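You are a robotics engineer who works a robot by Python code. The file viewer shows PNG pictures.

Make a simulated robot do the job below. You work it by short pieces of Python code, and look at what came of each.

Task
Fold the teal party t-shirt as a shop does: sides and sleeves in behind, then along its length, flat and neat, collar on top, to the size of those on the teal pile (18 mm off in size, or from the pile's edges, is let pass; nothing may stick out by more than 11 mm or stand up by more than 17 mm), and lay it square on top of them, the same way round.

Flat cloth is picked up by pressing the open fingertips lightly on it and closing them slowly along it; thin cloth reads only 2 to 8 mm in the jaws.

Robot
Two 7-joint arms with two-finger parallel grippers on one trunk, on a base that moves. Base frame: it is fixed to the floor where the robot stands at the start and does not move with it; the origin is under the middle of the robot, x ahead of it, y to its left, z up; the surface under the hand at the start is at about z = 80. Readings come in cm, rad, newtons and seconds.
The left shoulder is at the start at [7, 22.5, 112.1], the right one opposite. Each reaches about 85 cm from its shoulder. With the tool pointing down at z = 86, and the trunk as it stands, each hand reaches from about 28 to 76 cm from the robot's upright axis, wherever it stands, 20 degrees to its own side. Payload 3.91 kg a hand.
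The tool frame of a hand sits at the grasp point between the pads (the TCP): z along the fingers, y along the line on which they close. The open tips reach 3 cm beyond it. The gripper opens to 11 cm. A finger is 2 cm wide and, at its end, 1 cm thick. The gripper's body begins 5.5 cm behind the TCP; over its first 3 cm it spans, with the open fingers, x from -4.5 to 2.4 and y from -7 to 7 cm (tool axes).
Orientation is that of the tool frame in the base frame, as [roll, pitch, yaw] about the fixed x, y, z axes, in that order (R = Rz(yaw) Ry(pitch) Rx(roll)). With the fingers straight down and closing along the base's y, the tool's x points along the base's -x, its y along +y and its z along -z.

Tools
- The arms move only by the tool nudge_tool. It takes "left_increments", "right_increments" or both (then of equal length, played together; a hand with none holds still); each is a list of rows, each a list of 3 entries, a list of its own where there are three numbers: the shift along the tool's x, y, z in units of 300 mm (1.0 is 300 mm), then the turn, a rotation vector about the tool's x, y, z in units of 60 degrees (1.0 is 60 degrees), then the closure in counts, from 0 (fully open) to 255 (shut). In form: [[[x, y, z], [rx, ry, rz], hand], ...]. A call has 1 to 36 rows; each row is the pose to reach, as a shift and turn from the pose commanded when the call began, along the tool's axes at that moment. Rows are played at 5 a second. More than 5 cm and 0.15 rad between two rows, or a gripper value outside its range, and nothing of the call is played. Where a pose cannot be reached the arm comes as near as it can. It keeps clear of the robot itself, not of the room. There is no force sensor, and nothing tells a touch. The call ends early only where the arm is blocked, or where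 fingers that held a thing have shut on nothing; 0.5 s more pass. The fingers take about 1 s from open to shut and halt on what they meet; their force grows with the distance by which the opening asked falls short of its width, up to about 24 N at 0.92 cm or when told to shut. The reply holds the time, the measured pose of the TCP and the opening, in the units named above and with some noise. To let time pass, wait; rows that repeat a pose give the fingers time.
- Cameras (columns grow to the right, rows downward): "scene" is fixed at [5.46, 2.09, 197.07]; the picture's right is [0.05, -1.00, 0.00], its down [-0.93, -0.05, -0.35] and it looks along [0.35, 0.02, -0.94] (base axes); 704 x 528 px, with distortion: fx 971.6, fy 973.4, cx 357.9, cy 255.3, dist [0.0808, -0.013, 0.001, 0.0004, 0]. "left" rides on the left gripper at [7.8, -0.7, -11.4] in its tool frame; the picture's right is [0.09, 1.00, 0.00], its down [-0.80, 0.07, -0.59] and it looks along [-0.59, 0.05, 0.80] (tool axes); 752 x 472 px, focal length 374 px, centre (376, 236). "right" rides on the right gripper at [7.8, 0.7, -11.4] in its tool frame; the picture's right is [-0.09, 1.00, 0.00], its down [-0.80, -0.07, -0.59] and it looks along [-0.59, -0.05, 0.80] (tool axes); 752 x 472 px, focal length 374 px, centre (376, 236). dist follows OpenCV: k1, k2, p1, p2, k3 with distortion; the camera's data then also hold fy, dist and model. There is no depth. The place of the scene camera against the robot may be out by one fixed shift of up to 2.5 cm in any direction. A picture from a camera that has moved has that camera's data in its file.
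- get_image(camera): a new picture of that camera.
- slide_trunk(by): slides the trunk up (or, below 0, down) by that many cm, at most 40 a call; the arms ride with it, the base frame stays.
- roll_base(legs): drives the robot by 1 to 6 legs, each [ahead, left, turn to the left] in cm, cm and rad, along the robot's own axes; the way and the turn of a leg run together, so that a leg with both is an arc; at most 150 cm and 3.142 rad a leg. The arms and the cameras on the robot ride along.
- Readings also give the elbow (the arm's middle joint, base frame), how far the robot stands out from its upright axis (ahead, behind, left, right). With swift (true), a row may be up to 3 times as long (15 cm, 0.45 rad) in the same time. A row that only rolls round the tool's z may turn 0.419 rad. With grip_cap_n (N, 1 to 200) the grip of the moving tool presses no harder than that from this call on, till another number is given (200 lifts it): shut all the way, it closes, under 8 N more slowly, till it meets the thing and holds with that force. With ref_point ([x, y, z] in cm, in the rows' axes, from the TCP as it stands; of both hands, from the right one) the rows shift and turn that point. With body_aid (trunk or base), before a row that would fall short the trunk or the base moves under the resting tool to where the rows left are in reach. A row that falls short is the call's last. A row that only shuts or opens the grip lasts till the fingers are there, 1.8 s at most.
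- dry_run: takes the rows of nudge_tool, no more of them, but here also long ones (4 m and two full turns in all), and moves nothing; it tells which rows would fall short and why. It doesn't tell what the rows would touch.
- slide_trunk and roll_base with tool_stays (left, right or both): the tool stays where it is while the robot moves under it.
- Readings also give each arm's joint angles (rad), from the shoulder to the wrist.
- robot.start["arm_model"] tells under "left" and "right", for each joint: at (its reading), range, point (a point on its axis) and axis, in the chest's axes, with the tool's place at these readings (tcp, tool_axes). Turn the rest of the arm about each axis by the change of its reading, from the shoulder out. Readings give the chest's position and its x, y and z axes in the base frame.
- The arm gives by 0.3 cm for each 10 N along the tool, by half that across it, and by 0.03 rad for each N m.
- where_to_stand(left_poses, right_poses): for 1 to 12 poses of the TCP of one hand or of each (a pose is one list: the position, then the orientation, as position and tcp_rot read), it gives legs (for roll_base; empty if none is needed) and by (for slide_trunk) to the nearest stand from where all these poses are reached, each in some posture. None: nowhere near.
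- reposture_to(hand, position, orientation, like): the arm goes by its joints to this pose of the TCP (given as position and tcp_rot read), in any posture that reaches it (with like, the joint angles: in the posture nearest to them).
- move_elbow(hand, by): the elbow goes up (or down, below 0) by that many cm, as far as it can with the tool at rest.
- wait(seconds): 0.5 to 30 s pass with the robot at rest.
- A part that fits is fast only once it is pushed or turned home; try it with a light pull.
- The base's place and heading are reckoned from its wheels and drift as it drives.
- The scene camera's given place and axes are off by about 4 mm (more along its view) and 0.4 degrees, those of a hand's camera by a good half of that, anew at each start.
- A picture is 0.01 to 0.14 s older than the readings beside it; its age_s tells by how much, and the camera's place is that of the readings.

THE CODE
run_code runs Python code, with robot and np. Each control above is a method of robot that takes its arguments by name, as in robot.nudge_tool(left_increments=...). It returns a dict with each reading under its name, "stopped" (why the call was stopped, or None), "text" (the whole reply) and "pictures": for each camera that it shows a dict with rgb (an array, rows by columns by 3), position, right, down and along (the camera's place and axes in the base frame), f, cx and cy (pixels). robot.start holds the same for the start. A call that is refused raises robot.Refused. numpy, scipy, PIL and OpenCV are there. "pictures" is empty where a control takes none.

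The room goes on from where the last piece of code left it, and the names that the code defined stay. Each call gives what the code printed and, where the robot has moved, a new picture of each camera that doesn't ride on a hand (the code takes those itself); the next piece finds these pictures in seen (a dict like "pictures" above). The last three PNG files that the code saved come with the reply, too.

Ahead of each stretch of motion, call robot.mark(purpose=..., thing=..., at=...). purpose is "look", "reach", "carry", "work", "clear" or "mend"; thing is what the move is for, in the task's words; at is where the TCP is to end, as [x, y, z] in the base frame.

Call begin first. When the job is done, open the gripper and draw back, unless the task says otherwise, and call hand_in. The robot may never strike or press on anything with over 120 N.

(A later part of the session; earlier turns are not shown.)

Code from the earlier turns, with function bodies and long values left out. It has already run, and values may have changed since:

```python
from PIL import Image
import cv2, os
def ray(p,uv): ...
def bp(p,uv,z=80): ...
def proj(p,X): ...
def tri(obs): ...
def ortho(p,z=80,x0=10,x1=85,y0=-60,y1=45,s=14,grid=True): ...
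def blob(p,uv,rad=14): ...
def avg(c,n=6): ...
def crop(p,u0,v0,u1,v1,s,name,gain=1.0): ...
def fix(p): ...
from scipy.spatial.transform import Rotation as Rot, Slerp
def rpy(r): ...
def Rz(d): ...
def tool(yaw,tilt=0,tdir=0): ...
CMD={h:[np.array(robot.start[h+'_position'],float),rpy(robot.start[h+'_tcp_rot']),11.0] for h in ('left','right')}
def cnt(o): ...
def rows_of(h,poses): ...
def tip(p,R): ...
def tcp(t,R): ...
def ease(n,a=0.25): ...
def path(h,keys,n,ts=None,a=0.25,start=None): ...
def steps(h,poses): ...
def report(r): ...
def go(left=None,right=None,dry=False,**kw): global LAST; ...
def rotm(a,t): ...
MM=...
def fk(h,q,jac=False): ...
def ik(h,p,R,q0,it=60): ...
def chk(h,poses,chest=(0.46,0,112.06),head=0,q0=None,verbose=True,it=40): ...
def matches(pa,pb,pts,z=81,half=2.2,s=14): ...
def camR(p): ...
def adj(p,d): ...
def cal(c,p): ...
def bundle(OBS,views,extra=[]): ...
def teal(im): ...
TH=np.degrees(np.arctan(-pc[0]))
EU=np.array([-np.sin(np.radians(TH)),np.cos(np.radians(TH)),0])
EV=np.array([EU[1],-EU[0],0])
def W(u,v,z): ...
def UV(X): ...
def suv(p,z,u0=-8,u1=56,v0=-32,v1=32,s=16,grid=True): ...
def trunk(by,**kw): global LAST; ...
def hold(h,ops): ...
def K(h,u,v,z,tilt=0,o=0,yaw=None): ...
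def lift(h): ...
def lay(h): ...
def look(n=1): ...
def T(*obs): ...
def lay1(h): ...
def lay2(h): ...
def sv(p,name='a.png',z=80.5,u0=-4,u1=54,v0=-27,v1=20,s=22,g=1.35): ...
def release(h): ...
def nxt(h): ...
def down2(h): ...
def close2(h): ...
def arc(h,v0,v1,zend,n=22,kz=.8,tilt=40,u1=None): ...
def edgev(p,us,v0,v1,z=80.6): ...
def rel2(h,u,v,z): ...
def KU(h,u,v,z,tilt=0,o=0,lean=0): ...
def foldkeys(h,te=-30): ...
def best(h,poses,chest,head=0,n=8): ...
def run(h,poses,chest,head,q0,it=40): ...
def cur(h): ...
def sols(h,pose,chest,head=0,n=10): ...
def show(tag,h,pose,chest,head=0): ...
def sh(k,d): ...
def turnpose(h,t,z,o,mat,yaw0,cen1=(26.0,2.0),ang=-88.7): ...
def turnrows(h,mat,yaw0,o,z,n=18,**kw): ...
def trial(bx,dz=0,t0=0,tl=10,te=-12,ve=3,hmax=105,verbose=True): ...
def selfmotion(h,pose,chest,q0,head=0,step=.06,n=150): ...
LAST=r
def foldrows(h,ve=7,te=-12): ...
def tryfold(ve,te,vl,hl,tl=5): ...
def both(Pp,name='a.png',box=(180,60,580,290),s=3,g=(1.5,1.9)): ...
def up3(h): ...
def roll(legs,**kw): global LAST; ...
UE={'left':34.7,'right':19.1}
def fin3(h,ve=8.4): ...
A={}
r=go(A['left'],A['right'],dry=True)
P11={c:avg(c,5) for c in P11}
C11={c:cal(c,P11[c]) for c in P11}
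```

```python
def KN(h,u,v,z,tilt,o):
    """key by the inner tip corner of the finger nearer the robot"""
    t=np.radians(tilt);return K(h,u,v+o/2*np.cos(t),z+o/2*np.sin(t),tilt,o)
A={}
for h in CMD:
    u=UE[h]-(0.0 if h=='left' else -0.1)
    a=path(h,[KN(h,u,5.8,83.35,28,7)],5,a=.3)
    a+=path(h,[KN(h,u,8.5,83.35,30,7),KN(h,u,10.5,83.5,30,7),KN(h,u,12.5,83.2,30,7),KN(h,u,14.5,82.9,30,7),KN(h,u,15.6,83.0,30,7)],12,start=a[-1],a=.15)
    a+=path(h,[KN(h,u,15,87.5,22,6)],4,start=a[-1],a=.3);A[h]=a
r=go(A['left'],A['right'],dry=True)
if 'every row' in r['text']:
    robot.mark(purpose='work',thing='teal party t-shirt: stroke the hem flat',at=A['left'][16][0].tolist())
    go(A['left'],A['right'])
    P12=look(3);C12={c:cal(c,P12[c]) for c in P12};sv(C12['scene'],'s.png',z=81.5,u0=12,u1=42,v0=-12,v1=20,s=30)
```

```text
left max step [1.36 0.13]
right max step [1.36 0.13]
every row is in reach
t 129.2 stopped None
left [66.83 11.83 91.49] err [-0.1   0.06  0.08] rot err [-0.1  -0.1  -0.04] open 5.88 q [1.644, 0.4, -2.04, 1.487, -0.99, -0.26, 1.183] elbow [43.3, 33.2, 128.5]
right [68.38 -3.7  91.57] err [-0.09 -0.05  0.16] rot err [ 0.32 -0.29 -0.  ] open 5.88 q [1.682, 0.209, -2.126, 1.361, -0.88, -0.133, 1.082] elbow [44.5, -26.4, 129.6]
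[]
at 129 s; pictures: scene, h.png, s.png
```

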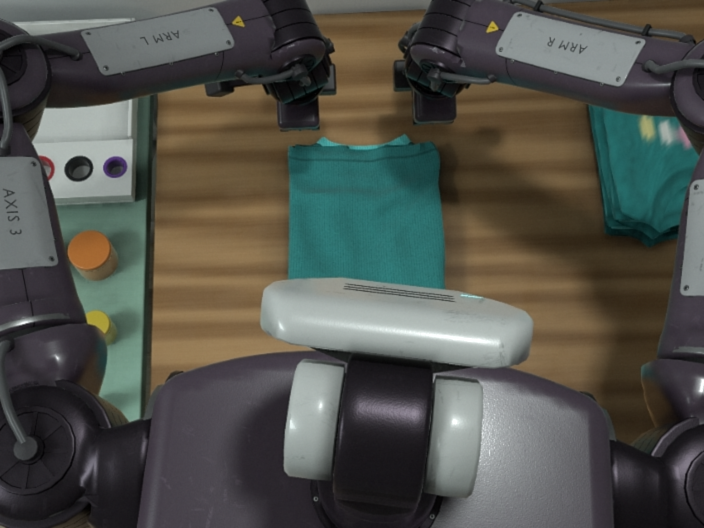

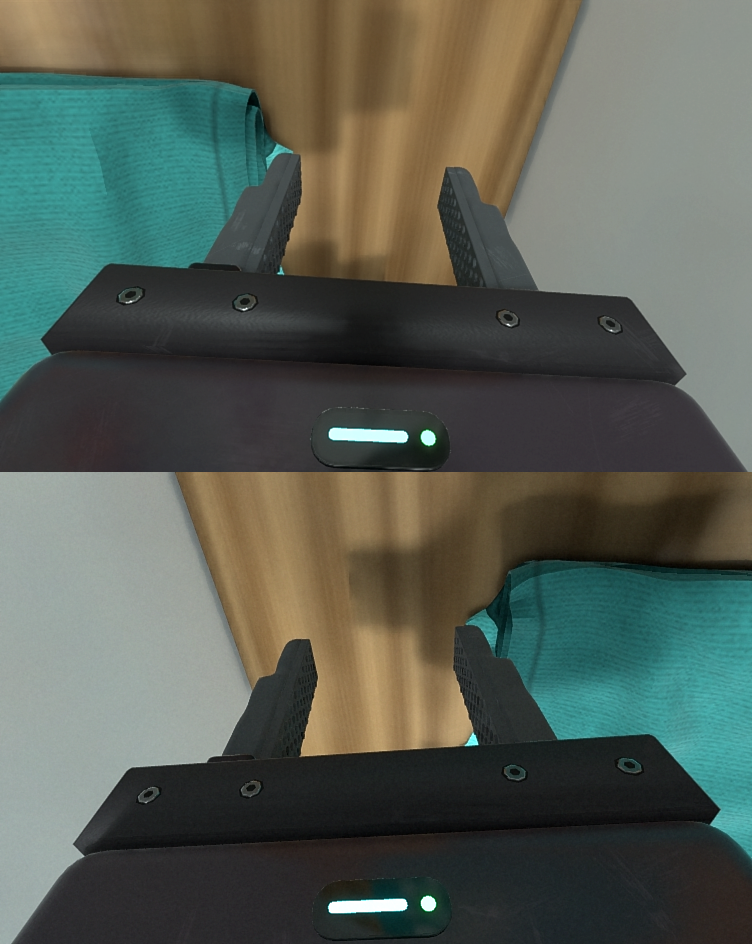

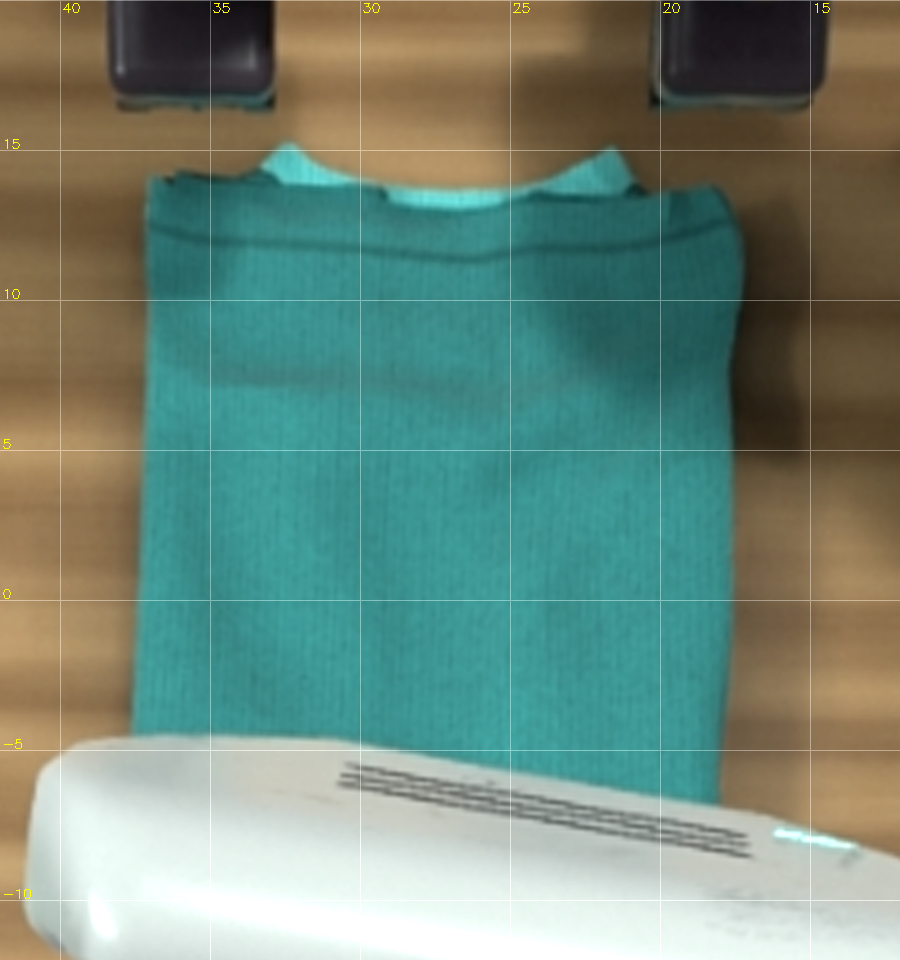

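```python
A={h:path(h,[K(h,UE[h]+(1 if h=='left' else 0),1.5,91,4,3.6)],9) for h in CMD}
robot.mark(purpose='reach',thing='teal party t-shirt: folded edge',at=K('left',35.5,-8.7,80.7,20)[0].tolist())
go(A['left'],A['right'])
P13={c:avg(c,5) for c in ('scene','left','right')};C13={c:cal(c,P13[c]) for c in P13}
Image.fromarray(np.clip(np.vstack([cv2.resize(P13[h]['rgb'][:300],None,fx=2,fy=2,interpolation=cv2.INTER_CUBIC) for h in ('left','right')])*1.7,0,255).astype(np.uint8)).save('a.png')
Image.fromarray(np.clip(np.hstack([suv(C13[h],81.8,14,42,-14,19,25) for h in ('left','right')])*1.7,0,255).astype(np.uint8)).save('b.png')
```

```text
t 131.5 stopped None
left [51.49 11.3  94.04] err [-0.05  0.06  0.05] rot err [ 0.28  0.04 -0.04] open 3.67 q [1.703, 0.531, -1.96, 1.897, -1.227, -0.066, 1.445] elbow [41.59, 36.8, 130.2]
right [53.14 -5.33 94.17] err [-0.05 -0.05  0.18] rot err [ 0.01 -0.1  -0.  ] open 3.7 q [1.765, 0.361, -2.028, 1.789, -1.134, 0.023, 1.307] elbow [43.2, -30.7, 132.1]
[]
at 131 s; pictures: scene, a.png, b.png
```

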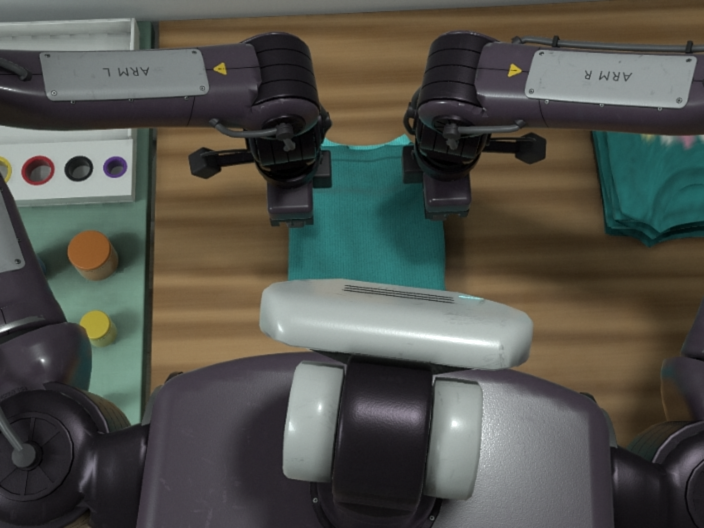

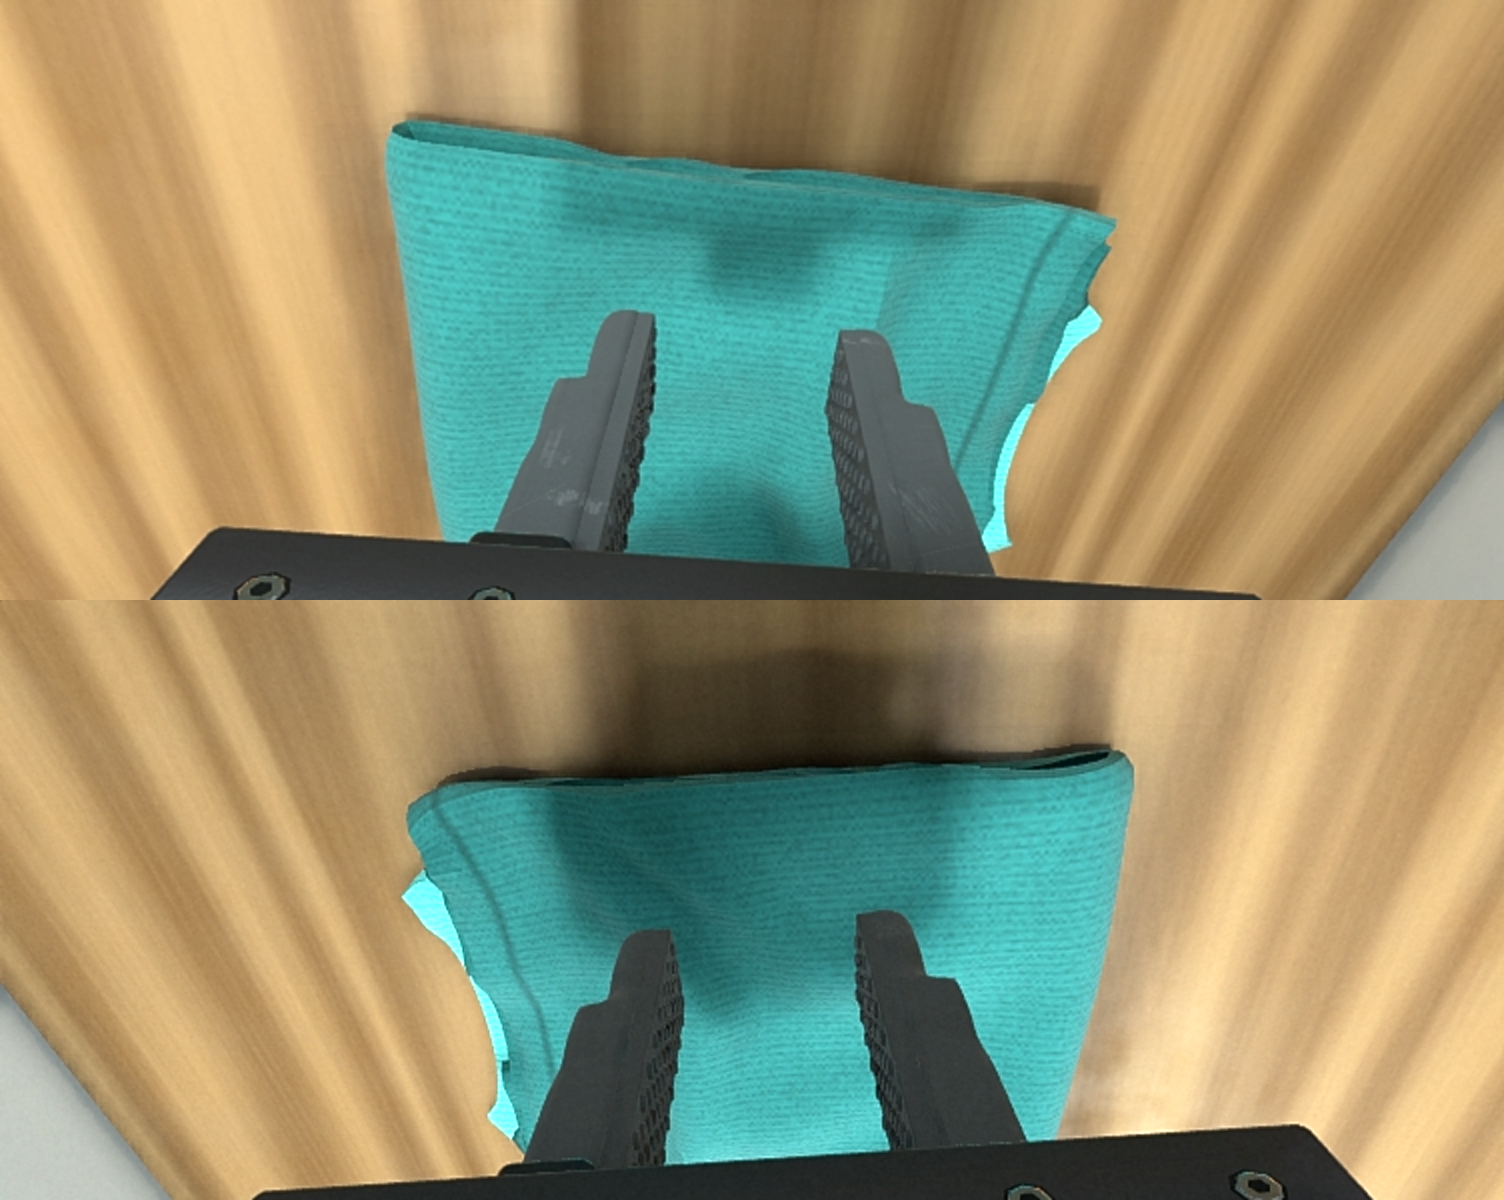

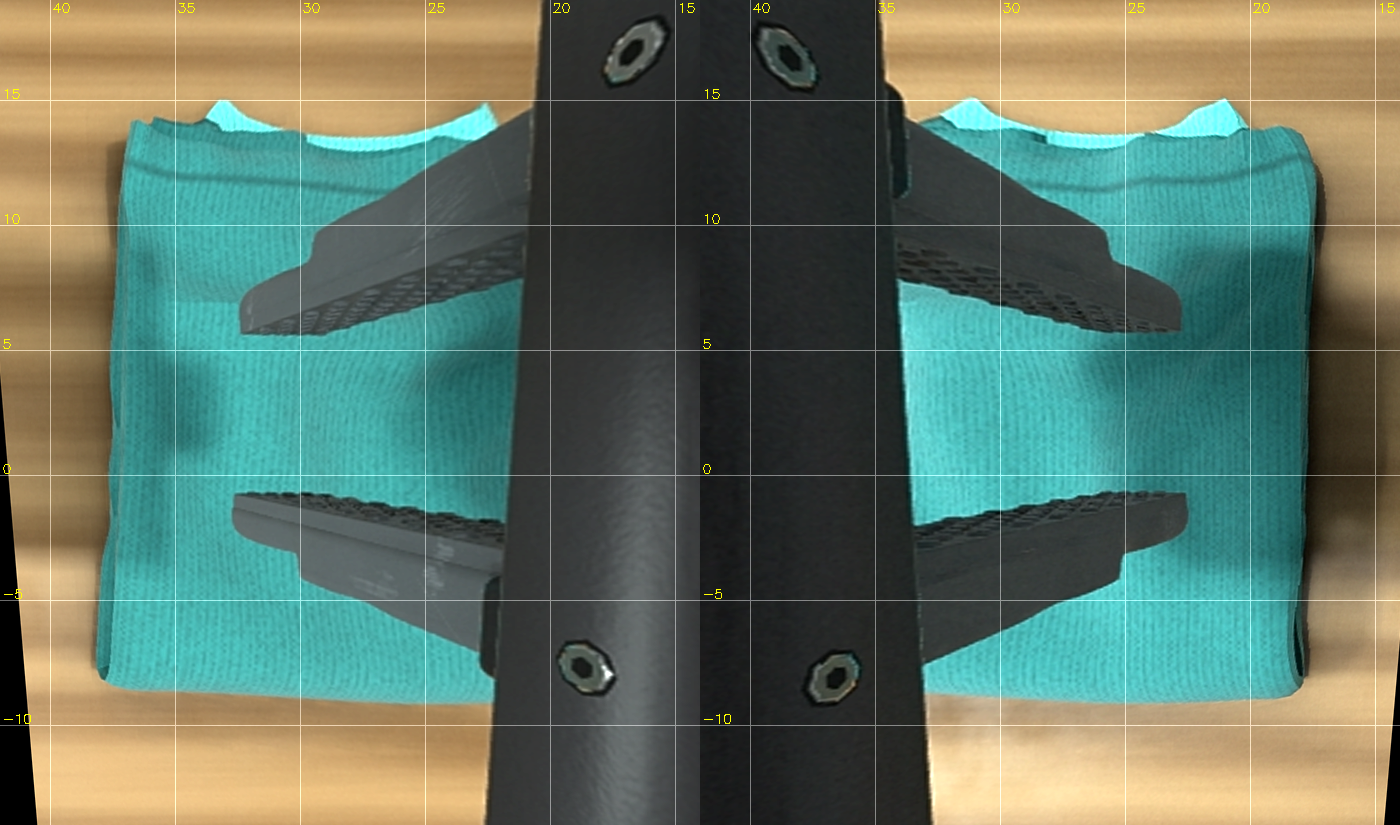

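```python
UF={'left':35.9,'right':19.6}
def seq(h,d):
    u=UF[h];du=-9
    ks=[KN(h,u,-10.3,83,37,3.6),KN(h,u,-9.2,80.45,37,3.6),K(h,u,-7,87,40),K(h,u+du/2,-1,99,45),K(h,u+du,3,112,50)]
    return [sh(k,d) for k in ks]
for back in (8,12,16):
    d=-back*EV;A={}
    for h in CMD:
        a=[]
        for k in seq(h,d): a+=path(h,[k],6,start=a[-1] if a else None,a=.05)
        A[h]=a
    print(back,robot.dry_run(left_increments=rows_of('left',A['left']),right_increments=rows_of('right',A['right']))['text'])
ch=np.array(LAST['chest position']);print(ch)
for cz in (127,133):
  for rel in [(54,-17,112,50),(58,-17,112,50),(58,-17,112,60),(62,-17,112,45)]:
    R=tool(90+TH,rel[3],TH);k=(tcp(rel[:3],R),R)
    tr=selfmotion('right',k,np.array([.4,0,cz]),[2.0,.6,-2.0,1.8,-.8,-.3,.8])
    if tr: print(cz,rel,len(tr),tr[0][0],tr[0][1].round(0),tr[-1][0],tr[-1][1].round(0),'min y',min(e[1] for q,e in tr).round(0))
```

```text
8 every row is in reach
12 every row is in reach
16 every row is in reach
[  8.48   0.8  127.39]
127 (54, -17, 112, 50) 38 [ 2.62  0.68 -2.56  2.3  -0.68 -0.39  1.27] [ 20. -40. 147.] [ 1.3   0.97 -1.04  2.23 -1.45 -0.69  0.96] [ 25. -46. 123.] min y -47.0
127 (58, -17, 112, 50) 42 [ 2.54  0.65 -2.54  2.16 -0.64 -0.36  1.2 ] [ 22. -40. 146.] [ 1.13  0.86 -0.83  2.07 -1.46 -0.77  0.77] [ 26. -44. 119.] min y -46.0
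127 (58, -17, 112, 60) 133 [ 2.46  0.74 -2.54  2.23 -0.55 -0.64  1.1 ] [ 23. -42. 144.] [ 0.31 -0.36 -0.2   2.17  1.28 -1.24 -2.97] [ 18. -12. 101.] min y -48.0
127 (62, -17, 112, 45) 40 [ 2.48  0.55 -2.54  1.96 -0.62 -0.17  1.17] [ 24. -37. 147.] [ 1.24  0.77 -0.91  1.84 -1.46 -0.69  0.68] [ 29. -42. 121.] min y -44.0
133 (54, -17, 112, 50) 50 [ 2.39  0.72 -2.54  2.28 -0.63 -0.59  1.18] [ 24. -42. 149.] [ 0.65  0.78 -0.51  2.2  -1.45 -0.99  0.6 ] [ 22. -43. 117.] min y -48.0
133 (58, -17, 112, 50) 58 [ 2.35  0.66 -2.55  2.14 -0.56 -0.52  1.13] [ 25. -40. 149.] [ 0.51  0.49 -0.24  2.04 -1.46 -1.15  0.24] [ 22. -36. 111.] min y -47.0
133 (58, -17, 112, 60) 99 [ 2.24  0.78 -2.54  2.2  -0.39 -0.79  0.93] [ 25. -43. 146.] [ 0.01 -0.38 -0.08  2.19  0.43 -1.13 -2.3 ] [  9. -11. 105.] min y -49.0
133 (62, -17, 112, 45) 51 [ 2.33  0.56 -2.55  1.95 -0.55 -0.31  1.14] [ 27. -37. 150.] [ 0.78  0.58 -0.47  1.83 -1.45 -1.    0.36] [ 26. -38. 116.] min y -45.0
at 131 s; pictures: scene
```

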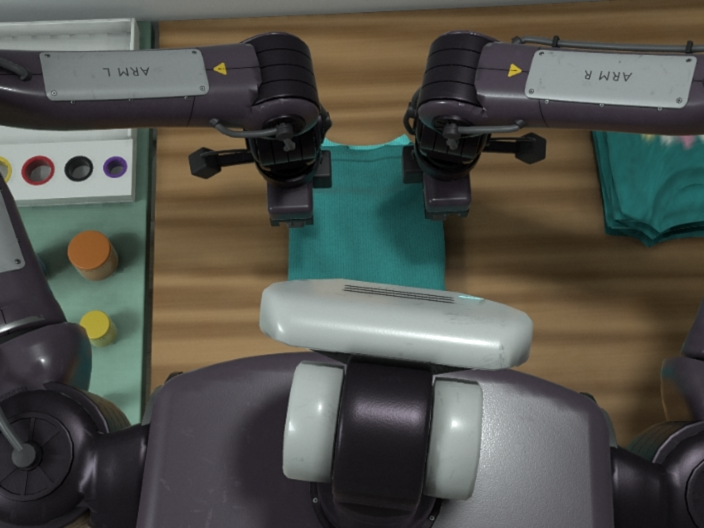

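```python
def fam(h,k,chest,head,q0,lab=''):
    tr=selfmotion(h,k,np.array(chest,float),q0,head)
    if not tr: print(lab,h,'none');return
    el=np.array([Rz(-head).apply(e-chest) for q,e in tr]);qs=np.array([q for q,e in tr]);lo,hi=MM[h]['rng'].T;mg=np.minimum(qs-lo,hi-qs).min(1)
    ok=(np.abs(el[:,1])>=22.5)|(el[:,0]>22);ok&=np.abs(el[:,1])<=(32 if h=='right' else 60)
    i=np.argmax(np.where(ok,mg,-1))
    print(lab,h,len(tr),'j3 %.1f..%.1f'%(qs[:,2].min(),qs[:,2].max()),'best ok' if ok.any() else 'NOT OK','m%.2f'%mg[i],qs[i],tr[i][1].round(0))
DN=[.3,.2,-.4,1.7,0,-1.3,-.6];UP=[1.7,.4,-2,1.7,-.9,-.1,1.2]
b=(-5.6,5,127.4)
fam('right',KN('right',19.6,-10.3,83,37,3.6),b,0,UP,'hover')
for k,l in [(KN('right',19.6,-9.2,80.45,37,3.6),'pinch'),(K('right',19.6,-6,88,42),'l1'),(K('right',18,-1,99,50),'l2'),(K('right',16,3,108,55),'l3')]: fam('right',k,b,0,DN,l)
for bb,hd,ks in [((-6,-26,127.4),-6,[(-4,108,55),(3,105,52),(9,101,46),(14,96.5,38)]),((12,-26,127.4),-6,[(14,96.5,38),(18,92,22),(22,88,5)]),((13,-27,127.4),-3,[(22,88,5)])]:
    for v,z,t in ks:
        fam('right',K('right',-21.6,v,z,t),bb,hd,DN,str((bb[0],v)));fam('left',K('left',-5.3,v,z,t),bb,hd,UP,str((bb[0],v)))
```

```text
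hover right 95 j3 -2.6..-0.2 best ok m0.55 [-0.18  0.16 -0.47  1.96  0.41 -1.1  -1.58] [ -2. -21.  98.]
pinch right 90 j3 -2.5..-0.2 best ok m0.64 [-0.11  0.26 -0.52  1.87  0.26 -1.05 -1.33] [ -1. -24.  98.]
l1 right 95 j3 -2.6..-0.2 best ok m0.53 [-0.12  0.15 -0.48  1.98  0.44 -1.09 -1.61] [ -1. -21.  98.]
l2 right 105 j3 -2.6..-0.3 best ok m0.46 [ 0.05  0.07 -0.42  2.06  0.53 -1.2  -1.79] [  4. -19.  98.]
l3 right 118 j3 -2.6..-0.2 best ok m0.49 [ 0.41  0.33 -0.26  2.02 -0.82 -1.28 -0.43] [ 14. -27. 102.]
(-6, -4) right 118 j3 -2.6..0.0 best ok m0.46 [ 0.31  0.14 -0.03  2.05 -0.99 -1.25 -0.61] [  9. -54. 100.]
(-6, -4) left 20 j3 -2.5..-2.0 best ok m0.26 [ 2.24 -0.12 -2.22  1.84 -1.2  -0.36  2.11] [ 26. -12. 145.]
(-6, 3) right 101 j3 -2.6..-0.0 best ok m0.68 [ 0.51  0.28 -0.26  1.75 -0.78 -1.13 -0.61] [ 13. -59. 103.]
(-6, 3) left 31 j3 -2.6..-1.5 best ok m0.35 [ 2.02  0.02 -2.21  1.59 -1.11 -0.45  1.77] [ 30.  -8. 140.]
(-6, 9) right 95 j3 -2.5..0.1 best ok m0.71 [ 0.76  0.31 -0.47  1.37 -0.76 -0.99 -0.52] [ 18. -59. 108.]
(-6, 9) left 108 j3 -2.6..-0.4 best ok m0.61 [ 0.98  0.21 -0.9   1.32 -0.83 -1.32  0.25] [ 29.  -2. 112.]
(-6, 14) right 93 j3 -2.5..0.3 best ok m0.69 [ 1.48  0.29 -1.69  0.86 -0.78 -0.2   0.32] [ 26. -59. 125.]
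(-6, 14) left 94 j3 -2.6..-0.2 best ok m0.51 [ 1.22  0.11 -1.12  0.85 -0.92 -0.95  0.38] [ 31.  -6. 118.]
(12, 14) right 122 j3 -2.5..-0.1 best ok m0.51 [ 0.31  0.1  -0.11  1.8  -0.96 -1.34 -0.65] [ 27. -53. 100.]
(12, 14) left 29 j3 -2.6..-1.7 best ok m0.36 [ 1.93  0.06 -2.21  1.7  -1.08 -0.36  1.83] [ 49.  -7. 137.]
(12, 18) right 129 j3 -2.5..-0.0 best ok m0.38 [ 0.59 -0.02 -0.06  1.32 -1.08 -1.49 -0.61] [ 35. -50. 104.]
(12, 18) left 37 j3 -2.6..-1.2 best ok m0.43 [ 1.74  0.12 -2.12  1.33 -1.04 -0.09  1.45] [ 51.  -6. 132.]
(12, 22) right 75 j3 -0.6..0.5 best ok m0.37 [ 1.09 -0.03 -0.26  0.43 -0.96 -1.3  -0.66] [ 44. -50. 115.]
(12, 22) left 32 j3 -2.5..-1.7 best ok m0.26 [ 1.56 -0.14 -2.3   0.61 -1.05  0.5   1.12] [ 50. -13. 126.]
(13, 22) right 138 j3 -2.5..0.7 best ok m0.40 [ 0.94 -0.   -0.12  0.66 -1.06 -1.45 -0.58] [ 44. -51. 112.]
(13, 22) left 117 j3 -2.6..-0.2 best ok m0.27 [ 1.06 -0.13 -0.41  0.5  -1.18 -1.3   0.09] [ 47. -11. 115.]
at 131 s; pictures: none, as the robot has not moved
```

```python
robot.mark(purpose='reach',thing='teal party t-shirt: folded edge',at=KN('left',35.9,-9.2,80.45,37,3.6)[0].tolist())
roll([[-14,3,0]])
A={h:path(h,[KN(h,UF[h],-10.6,83.0,37,3.6)],10) for h in CMD}
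r=go(A['left'],A['right'],dry=True)
if 'every row' in r['text']:
    go(A['left'],A['right'])
    print(LAST['right_elbow'])
```

```text
base [ 7.83  0.76 -0.01] [-5.93  3.88  0.  ] [51.0, 26.0, 43.0, 38.0]
t 133.4 stopped None
left [37.41 14.52 94.06] err [-0.29 -0.14  0.07] rot err [ 0.28  0.04 -0.32] open 3.67 q [1.703, 0.531, -1.96, 1.897, -1.227, -0.066, 1.445] elbow [27.6, 40.0, 130.2]
right [39.08 -2.08 94.17] err [-0.39 -0.24  0.18] rot err [ 0.01 -0.1  -0.34] open 3.7 q [1.763, 0.36, -2.028, 1.787, -1.134, 0.023, 1.306] elbow [29.3, -27.5, 132.1]
left max step [1.13 0.07]
right max step [1.1  0.07]
every row is in reach
t 136.5 stopped None
left [39.03 10.02 86.54] err [-0.29 -0.19  0.06] rot err [ 0.26  0.32 -0.21] open 3.67 q [1.513, 0.253, -2.159, 1.868, -1.094, -0.862, 1.712] elbow [30.2, 32.3, 124.6]
right [40.5  -6.23 86.56] err [-0.44 -0.22  0.08] rot err [ 0.12 -0.09 -0.29] open 3.7 q [1.536, 0.557, -2.224, 1.972, -0.639, -0.876, 1.066] elbow [27.2, -33.1, 125.3]
[]
[27.2, -33.1, 125.3]
at 137 s; pictures: scene
```

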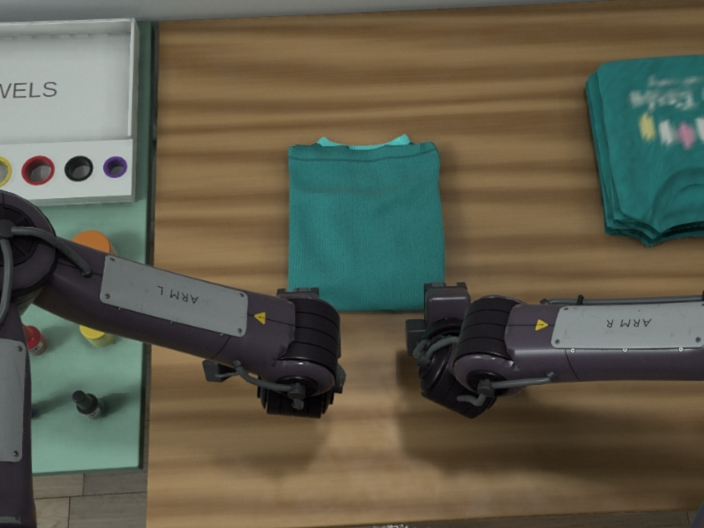

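```python
def resync(n=4):
    rs=[robot.get_image(camera='left') for i in range(n)]
    if 'left_position' not in rs[0]: rs=[LAST]
    for h in CMD:
        m=np.median([r[h+'_position'] for r in rs],0);Rm=rpy(rs[-1][h+'_tcp_rot'])
        CMD[h][0][:2]=m[:2]+[.06,0];CMD[h][1]=Rot.from_rotvec([0,0,(Rm*CMD[h][1].inv()).as_rotvec()[2]])*CMD[h][1]
r=robot.move_elbow(hand='right',by=-26);LAST=r;report(r)
resync();report(LAST)
P14={c:avg(c,4) for c in ('scene','left','right')};C14={c:cal(c,P14[c]) for c in P14}
both(P14,box=(230,30,700,290),s=2.8,g=(1.6,1.9))
sv(C14['scene'],'s.png',z=81.3,u0=12,u1=42,v0=-12,v1=20,s=30)
```

```text
t 139.2 stopped None
left [39.   10.04 86.57] err [-0.32 -0.17  0.09] rot err [ 0.27  0.21 -0.21] open 3.67 q [1.513, 0.253, -2.159, 1.866, -1.093, -0.859, 1.709] elbow [30.2, 32.3, 124.6]
right [40.54 -6.2  86.65] err [-0.4  -0.19  0.17] rot err [ 0.23  0.03 -0.29] open 3.7 q [0.089, 0.585, -0.766, 1.997, -0.014, -1.166, -0.707] elbow [4.6, -34.0, 101.8]
t 139.2 stopped None
left [39.   10.04 86.57] err [-0.06  0.    0.09] rot err [ 0.27  0.21 -0.  ] open 3.67 q [1.513, 0.253, -2.159, 1.866, -1.093, -0.859, 1.709] elbow [30.2, 32.3, 124.6]
right [40.54 -6.2  86.65] err [-0.06  0.    0.17] rot err [ 0.23  0.03 -0.  ] open 3.7 q [0.089, 0.585, -0.766, 1.997, -0.014, -1.166, -0.707] elbow [4.6, -34.0, 101.8]
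at 139 s; pictures: scene, a.png, s.png
```

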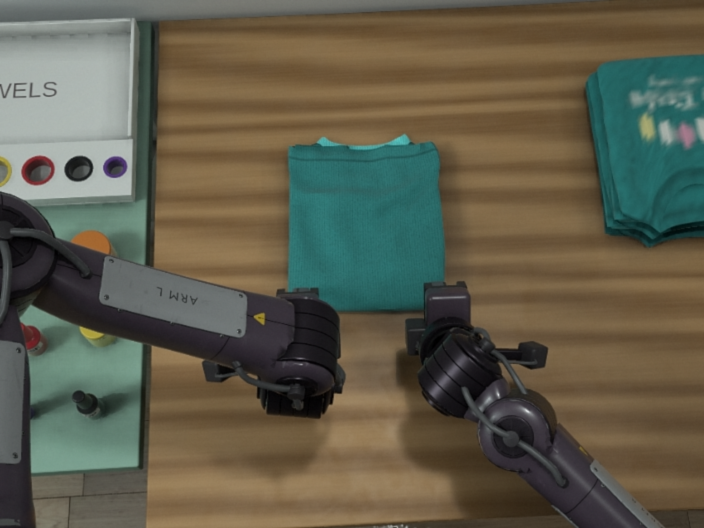

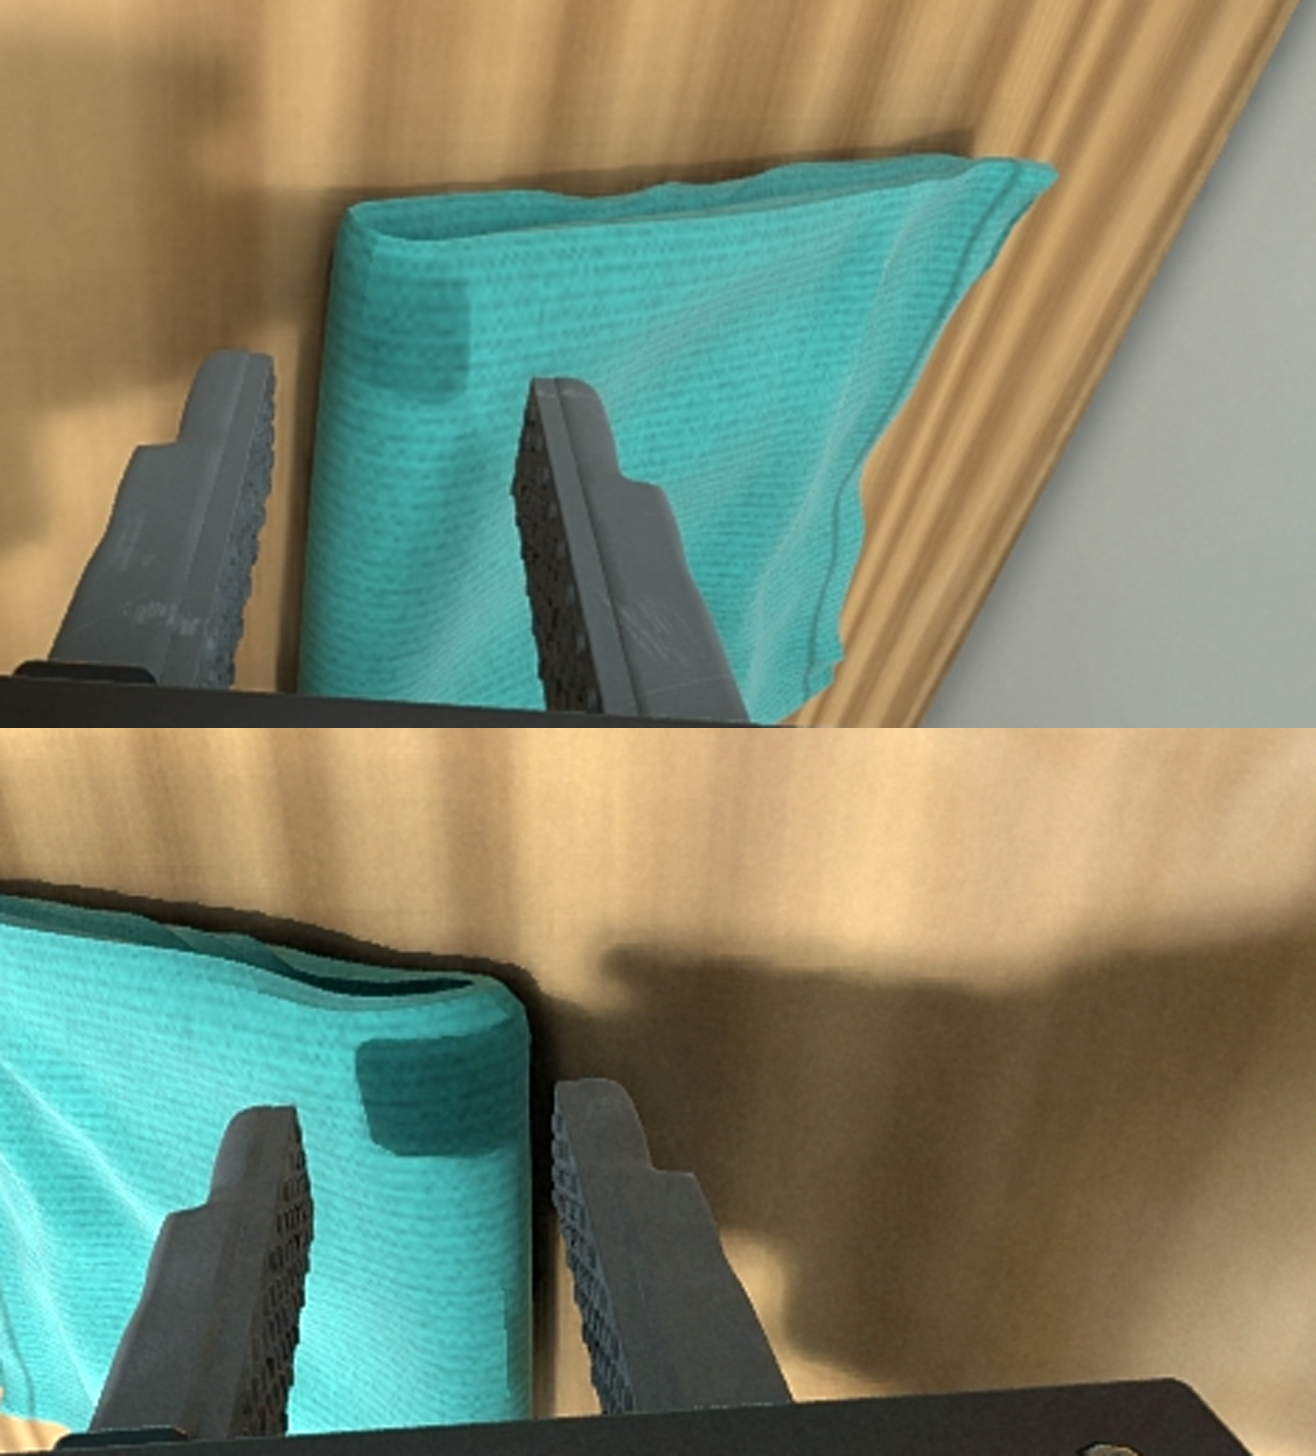

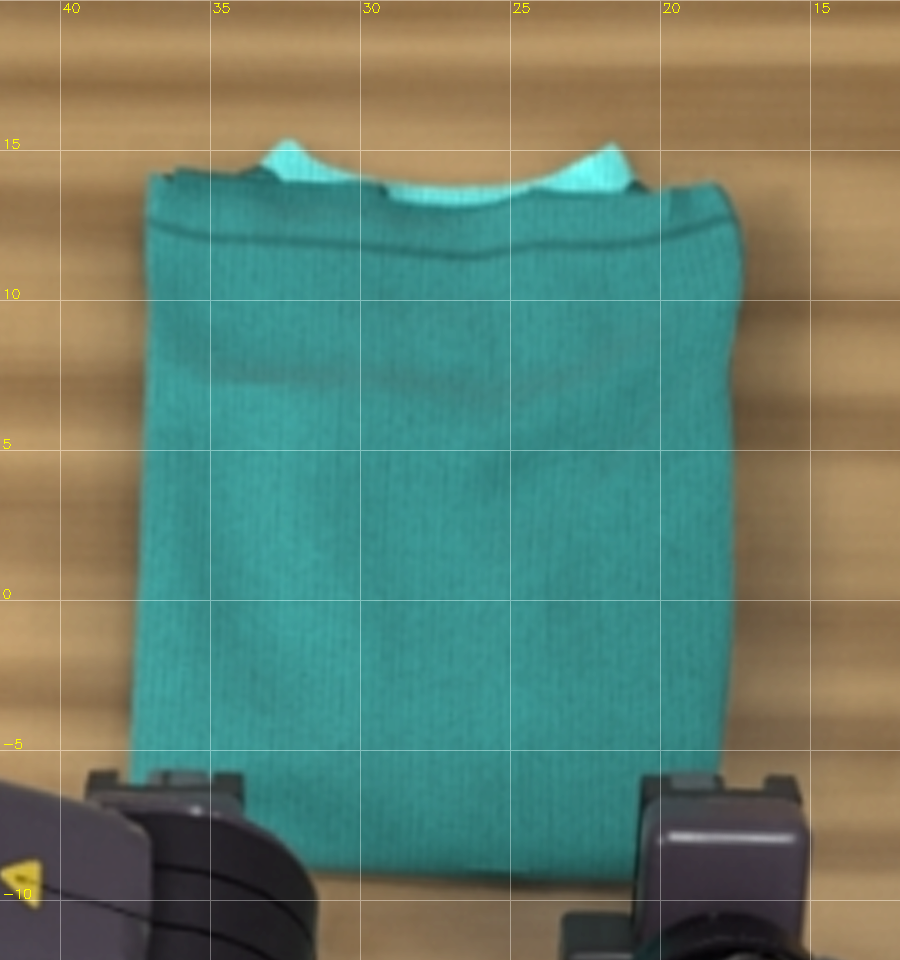

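```python
def sil(p,rows,side):
    m=teal(cv2.GaussianBlur(p['rgb'],(0,0),.7));out=[]
    for r in rows:
        i=np.where(m[r])[0]
        runs=np.split(i,np.where(np.diff(i)>1)[0]+1);runs=[x for x in runs if len(x)>12]
        out.append((runs[0][0]-.5 if side<0 else runs[-1][-1]+.5,r))
    return out
def line_vz(p,uv,u):
    """the outline's ray where it passes the plane u; returned as point and direction in (v,z)"""
    o=np.array(p['position']);d=ray(p,uv)[0];o3=np.r_[UV(o)[0],o[2]];d3=np.array([d@EU,d@EV,d[2]])
    t=(81-o3[2])/d3[2];return (o3+d3*t),d3[1]/d3[2]
for h,side,rows13,rows14 in (('left',-1,[75,90,110,130,180],[112,130,150,170,220]),('right',1,[88,100,115,135,180],[142,155,175,195,240])):
    for nm,Cc,rows in (('above',C13,rows13),('front',C14,rows14)):
        for uv in sil(Cc[h],rows,side):
            X,sl=line_vz(Cc[h],uv,0);print(h,nm,uv,X,'dv/dz %.2f'%sl)
print('left corner',UV(bp(C14['left'],[(356,103)],80.7)),UV(bp(C13['left'],[(203,61)],80.7)),'right',UV(bp(C14['right'],[(402,118)],80.7)),UV(bp(C13['right'],[(556,74)],80.7)))
# offset of the wheel reckoning, from the wood grain
for h in ('left','right'):
    print(h,[(a,np.round(np.array(b)-a,2).tolist(),round(v,2)) for a,b,v in matches(C14['scene'],C14[h],[(50,17),(56,18),(62,19),(50,-12),(56,-12),(62,-11)],80.05,2.5)])
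```

```text
left above (np.float64(192.5), 75) [37.06 -8.76 81.  ] dv/dz 0.35
left above (np.float64(193.5), 90) [36.19 -8.87 81.  ] dv/dz 0.36
left above (np.float64(196.5), 110) [34.97 -8.93 81.  ] dv/dz 0.36
left above (np.float64(200.5), 130) [33.67 -8.92 81.  ] dv/dz 0.36
left above (np.float64(206.5), 180) [30.03 -9.17 81.  ] dv/dz 0.37
left front (np.float64(351.5), 112) [37.71 -8.62 81.  ] dv/dz -0.70
left front (np.float64(350.5), 130) [36.85 -8.63 81.  ] dv/dz -0.70
left front (np.float64(348.5), 150) [35.84 -8.7  81.  ] dv/dz -0.69
left front (np.float64(346.5), 170) [34.77 -8.77 81.  ] dv/dz -0.69
left front (np.float64(342.5), 220) [31.74 -8.9  81.  ] dv/dz -0.68
right above (np.float64(565.5), 88) [18.89 -9.14 81.  ] dv/dz 0.38
right above (np.float64(564.5), 100) [19.62 -9.23 81.  ] dv/dz 0.38
right above (np.float64(562.5), 115) [20.57 -9.29 81.  ] dv/dz 0.38
right above (np.float64(559.5), 135) [21.9  -9.36 81.  ] dv/dz 0.38
right above (np.float64(551.5), 180) [25.24 -9.45 81.  ] dv/dz 0.39
right front (np.float64(417.5), 142) [19.14 -9.22 81.  ] dv/dz -0.64
right front (np.float64(416.5), 155) [19.83 -9.14 81.  ] dv/dz -0.65
right front (np.float64(416.5), 175) [20.95 -9.09 81.  ] dv/dz -0.65
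right front (np.float64(415.5), 195) [22.16 -8.98 81.  ] dv/dz -0.66
right front (np.float64(413.5), 240) [25.29 -8.72 81.  ] dv/dz -0.68
left corner [[37.98 -8.17]] [[37.82 -8.12]] right [[18.2  -8.18]] [[18.11 -8.53]]
left []
right []
at 139 s; pictures: none, as the robot has not moved
```

```python
UF={'left':36.1,'right':19.9};VE={'left':-8.65,'right':-9.05};TP=48
A={}
for h in CMD:
    u=UF[h];e=VE[h]
    a=path(h,[KN(h,u,e-1.3,80.9,TP,3.6),KN(h,u,e-.6,80.52,TP,3.6),KN(h,u,e+.55,80.52,TP,3.6)],10,ts=np.array([.55,.72,1]),a=.2);A[h]=a
r=go(A['left'],A['right'],dry=True)
if 'every row' in r['text']:
    go(A['left'],A['right'])
    P15={c:avg(c,3) for c in ('scene','left','right')};C15={c:cal(c,P15[c]) for c in P15}
    both(P15,box=(250,60,560,290),s=3.5,g=(1.6,2.0))
```

```text
left max step [0.6  0.04]
right max step [0.62 0.04]
every row is in reach
t 141.5 stopped None
left [40.8  10.54 84.17] err [-0.33 -0.06  0.3 ] rot err [ 0.23  0.61 -0.32] open 3.67 q [1.459, 0.18, -2.285, 1.765, -0.962, -1.063, 1.696] elbow [30.3, 30.2, 122.8]
right [41.99 -5.64 84.12] err [-0.36 -0.08  0.25] rot err [-0.13  0.11  0.06] open 3.67 q [0.248, 0.656, -1.121, 1.868, 0.438, -0.935, -0.815] elbow [7.8, -35.5, 103.6]
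[]
at 142 s; pictures: scene, a.png
```

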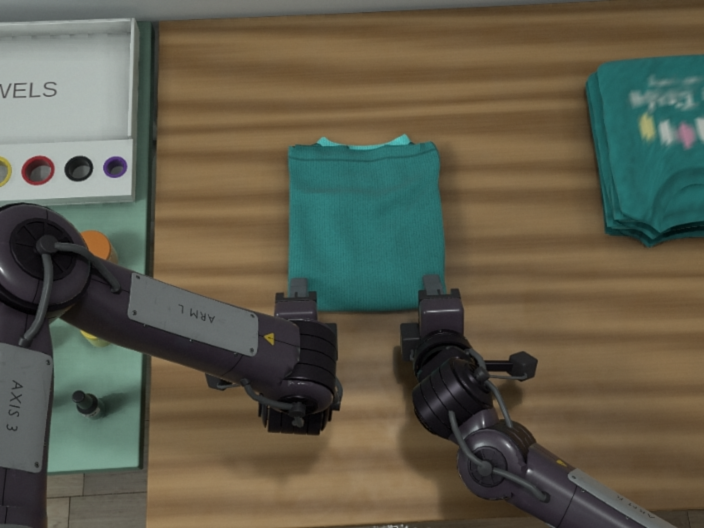

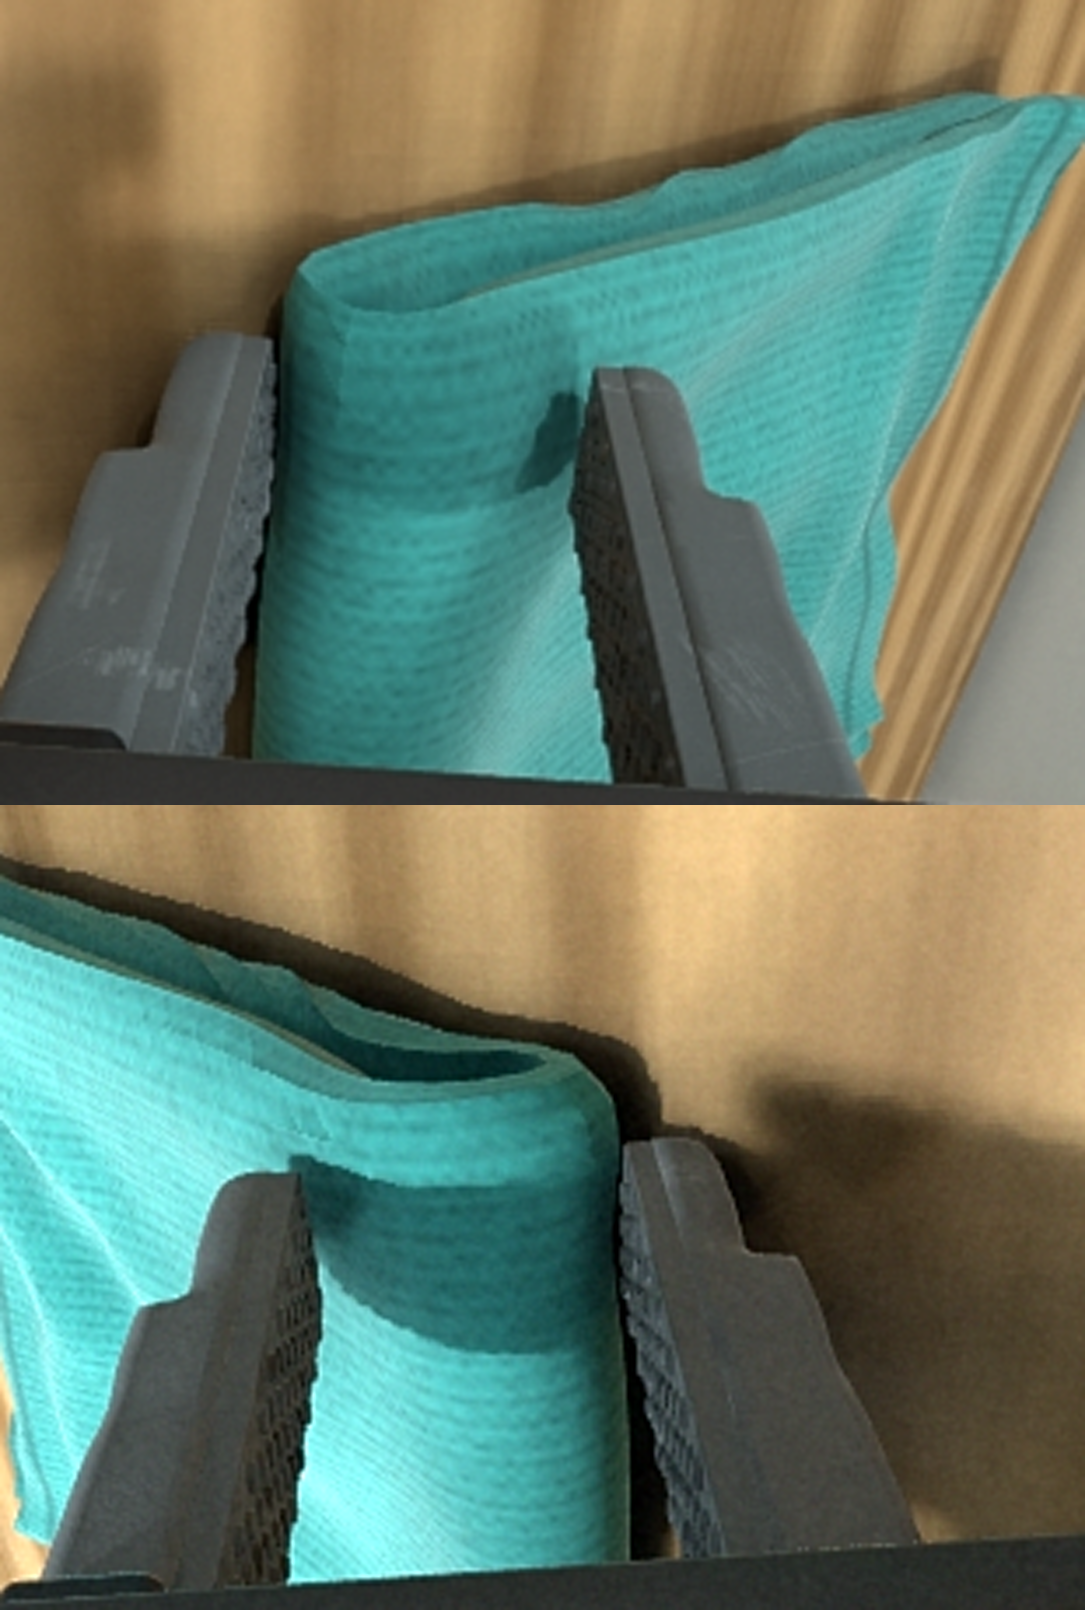

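```python
A={}
for h in CMD:
    u=UF[h];e=VE[h]
    A[h]=[KN(h,u,e+.75,80.62,TP,3.6),KN(h,u,e+.85,80.62,TP,3.6)]+[KN(h,u,e+.85+.07*(i+1),80.62,TP,o) for i,o in enumerate([3.1,2.6,2.1,1.7,1.3])]
    k=KN(h,u,e+1.25,80.65,TP,.9);A[h]+=[(k[0],k[1],0),(k[0]+[0.02,0,0.03],k[1],0)]
go(A['left'],A['right'])
P15={c:avg(c,2) for c in ('left','right')};both(P15,box=(250,60,560,290),s=3.5,g=(1.6,2.0))
```

```text
t 143.9 stopped None
left [40.91 10.57 83.11] err [-0.04 -0.01  0.09] rot err [ 0.41 -0.06 -0.04] open 0.79 q [1.419, 0.185, -2.281, 1.74, -0.937, -1.103, 1.665] elbow [30.1, 30.4, 121.6]
right [42.16 -5.61 83.2 ] err [-0.01 -0.03  0.18] rot err [ 0.18 -0.09 -0.12] open 0.79 q [0.244, 0.649, -1.133, 1.845, 0.456, -0.913, -0.815] elbow [7.8, -35.3, 103.4]
[]
at 144 s; pictures: scene, a.png
```

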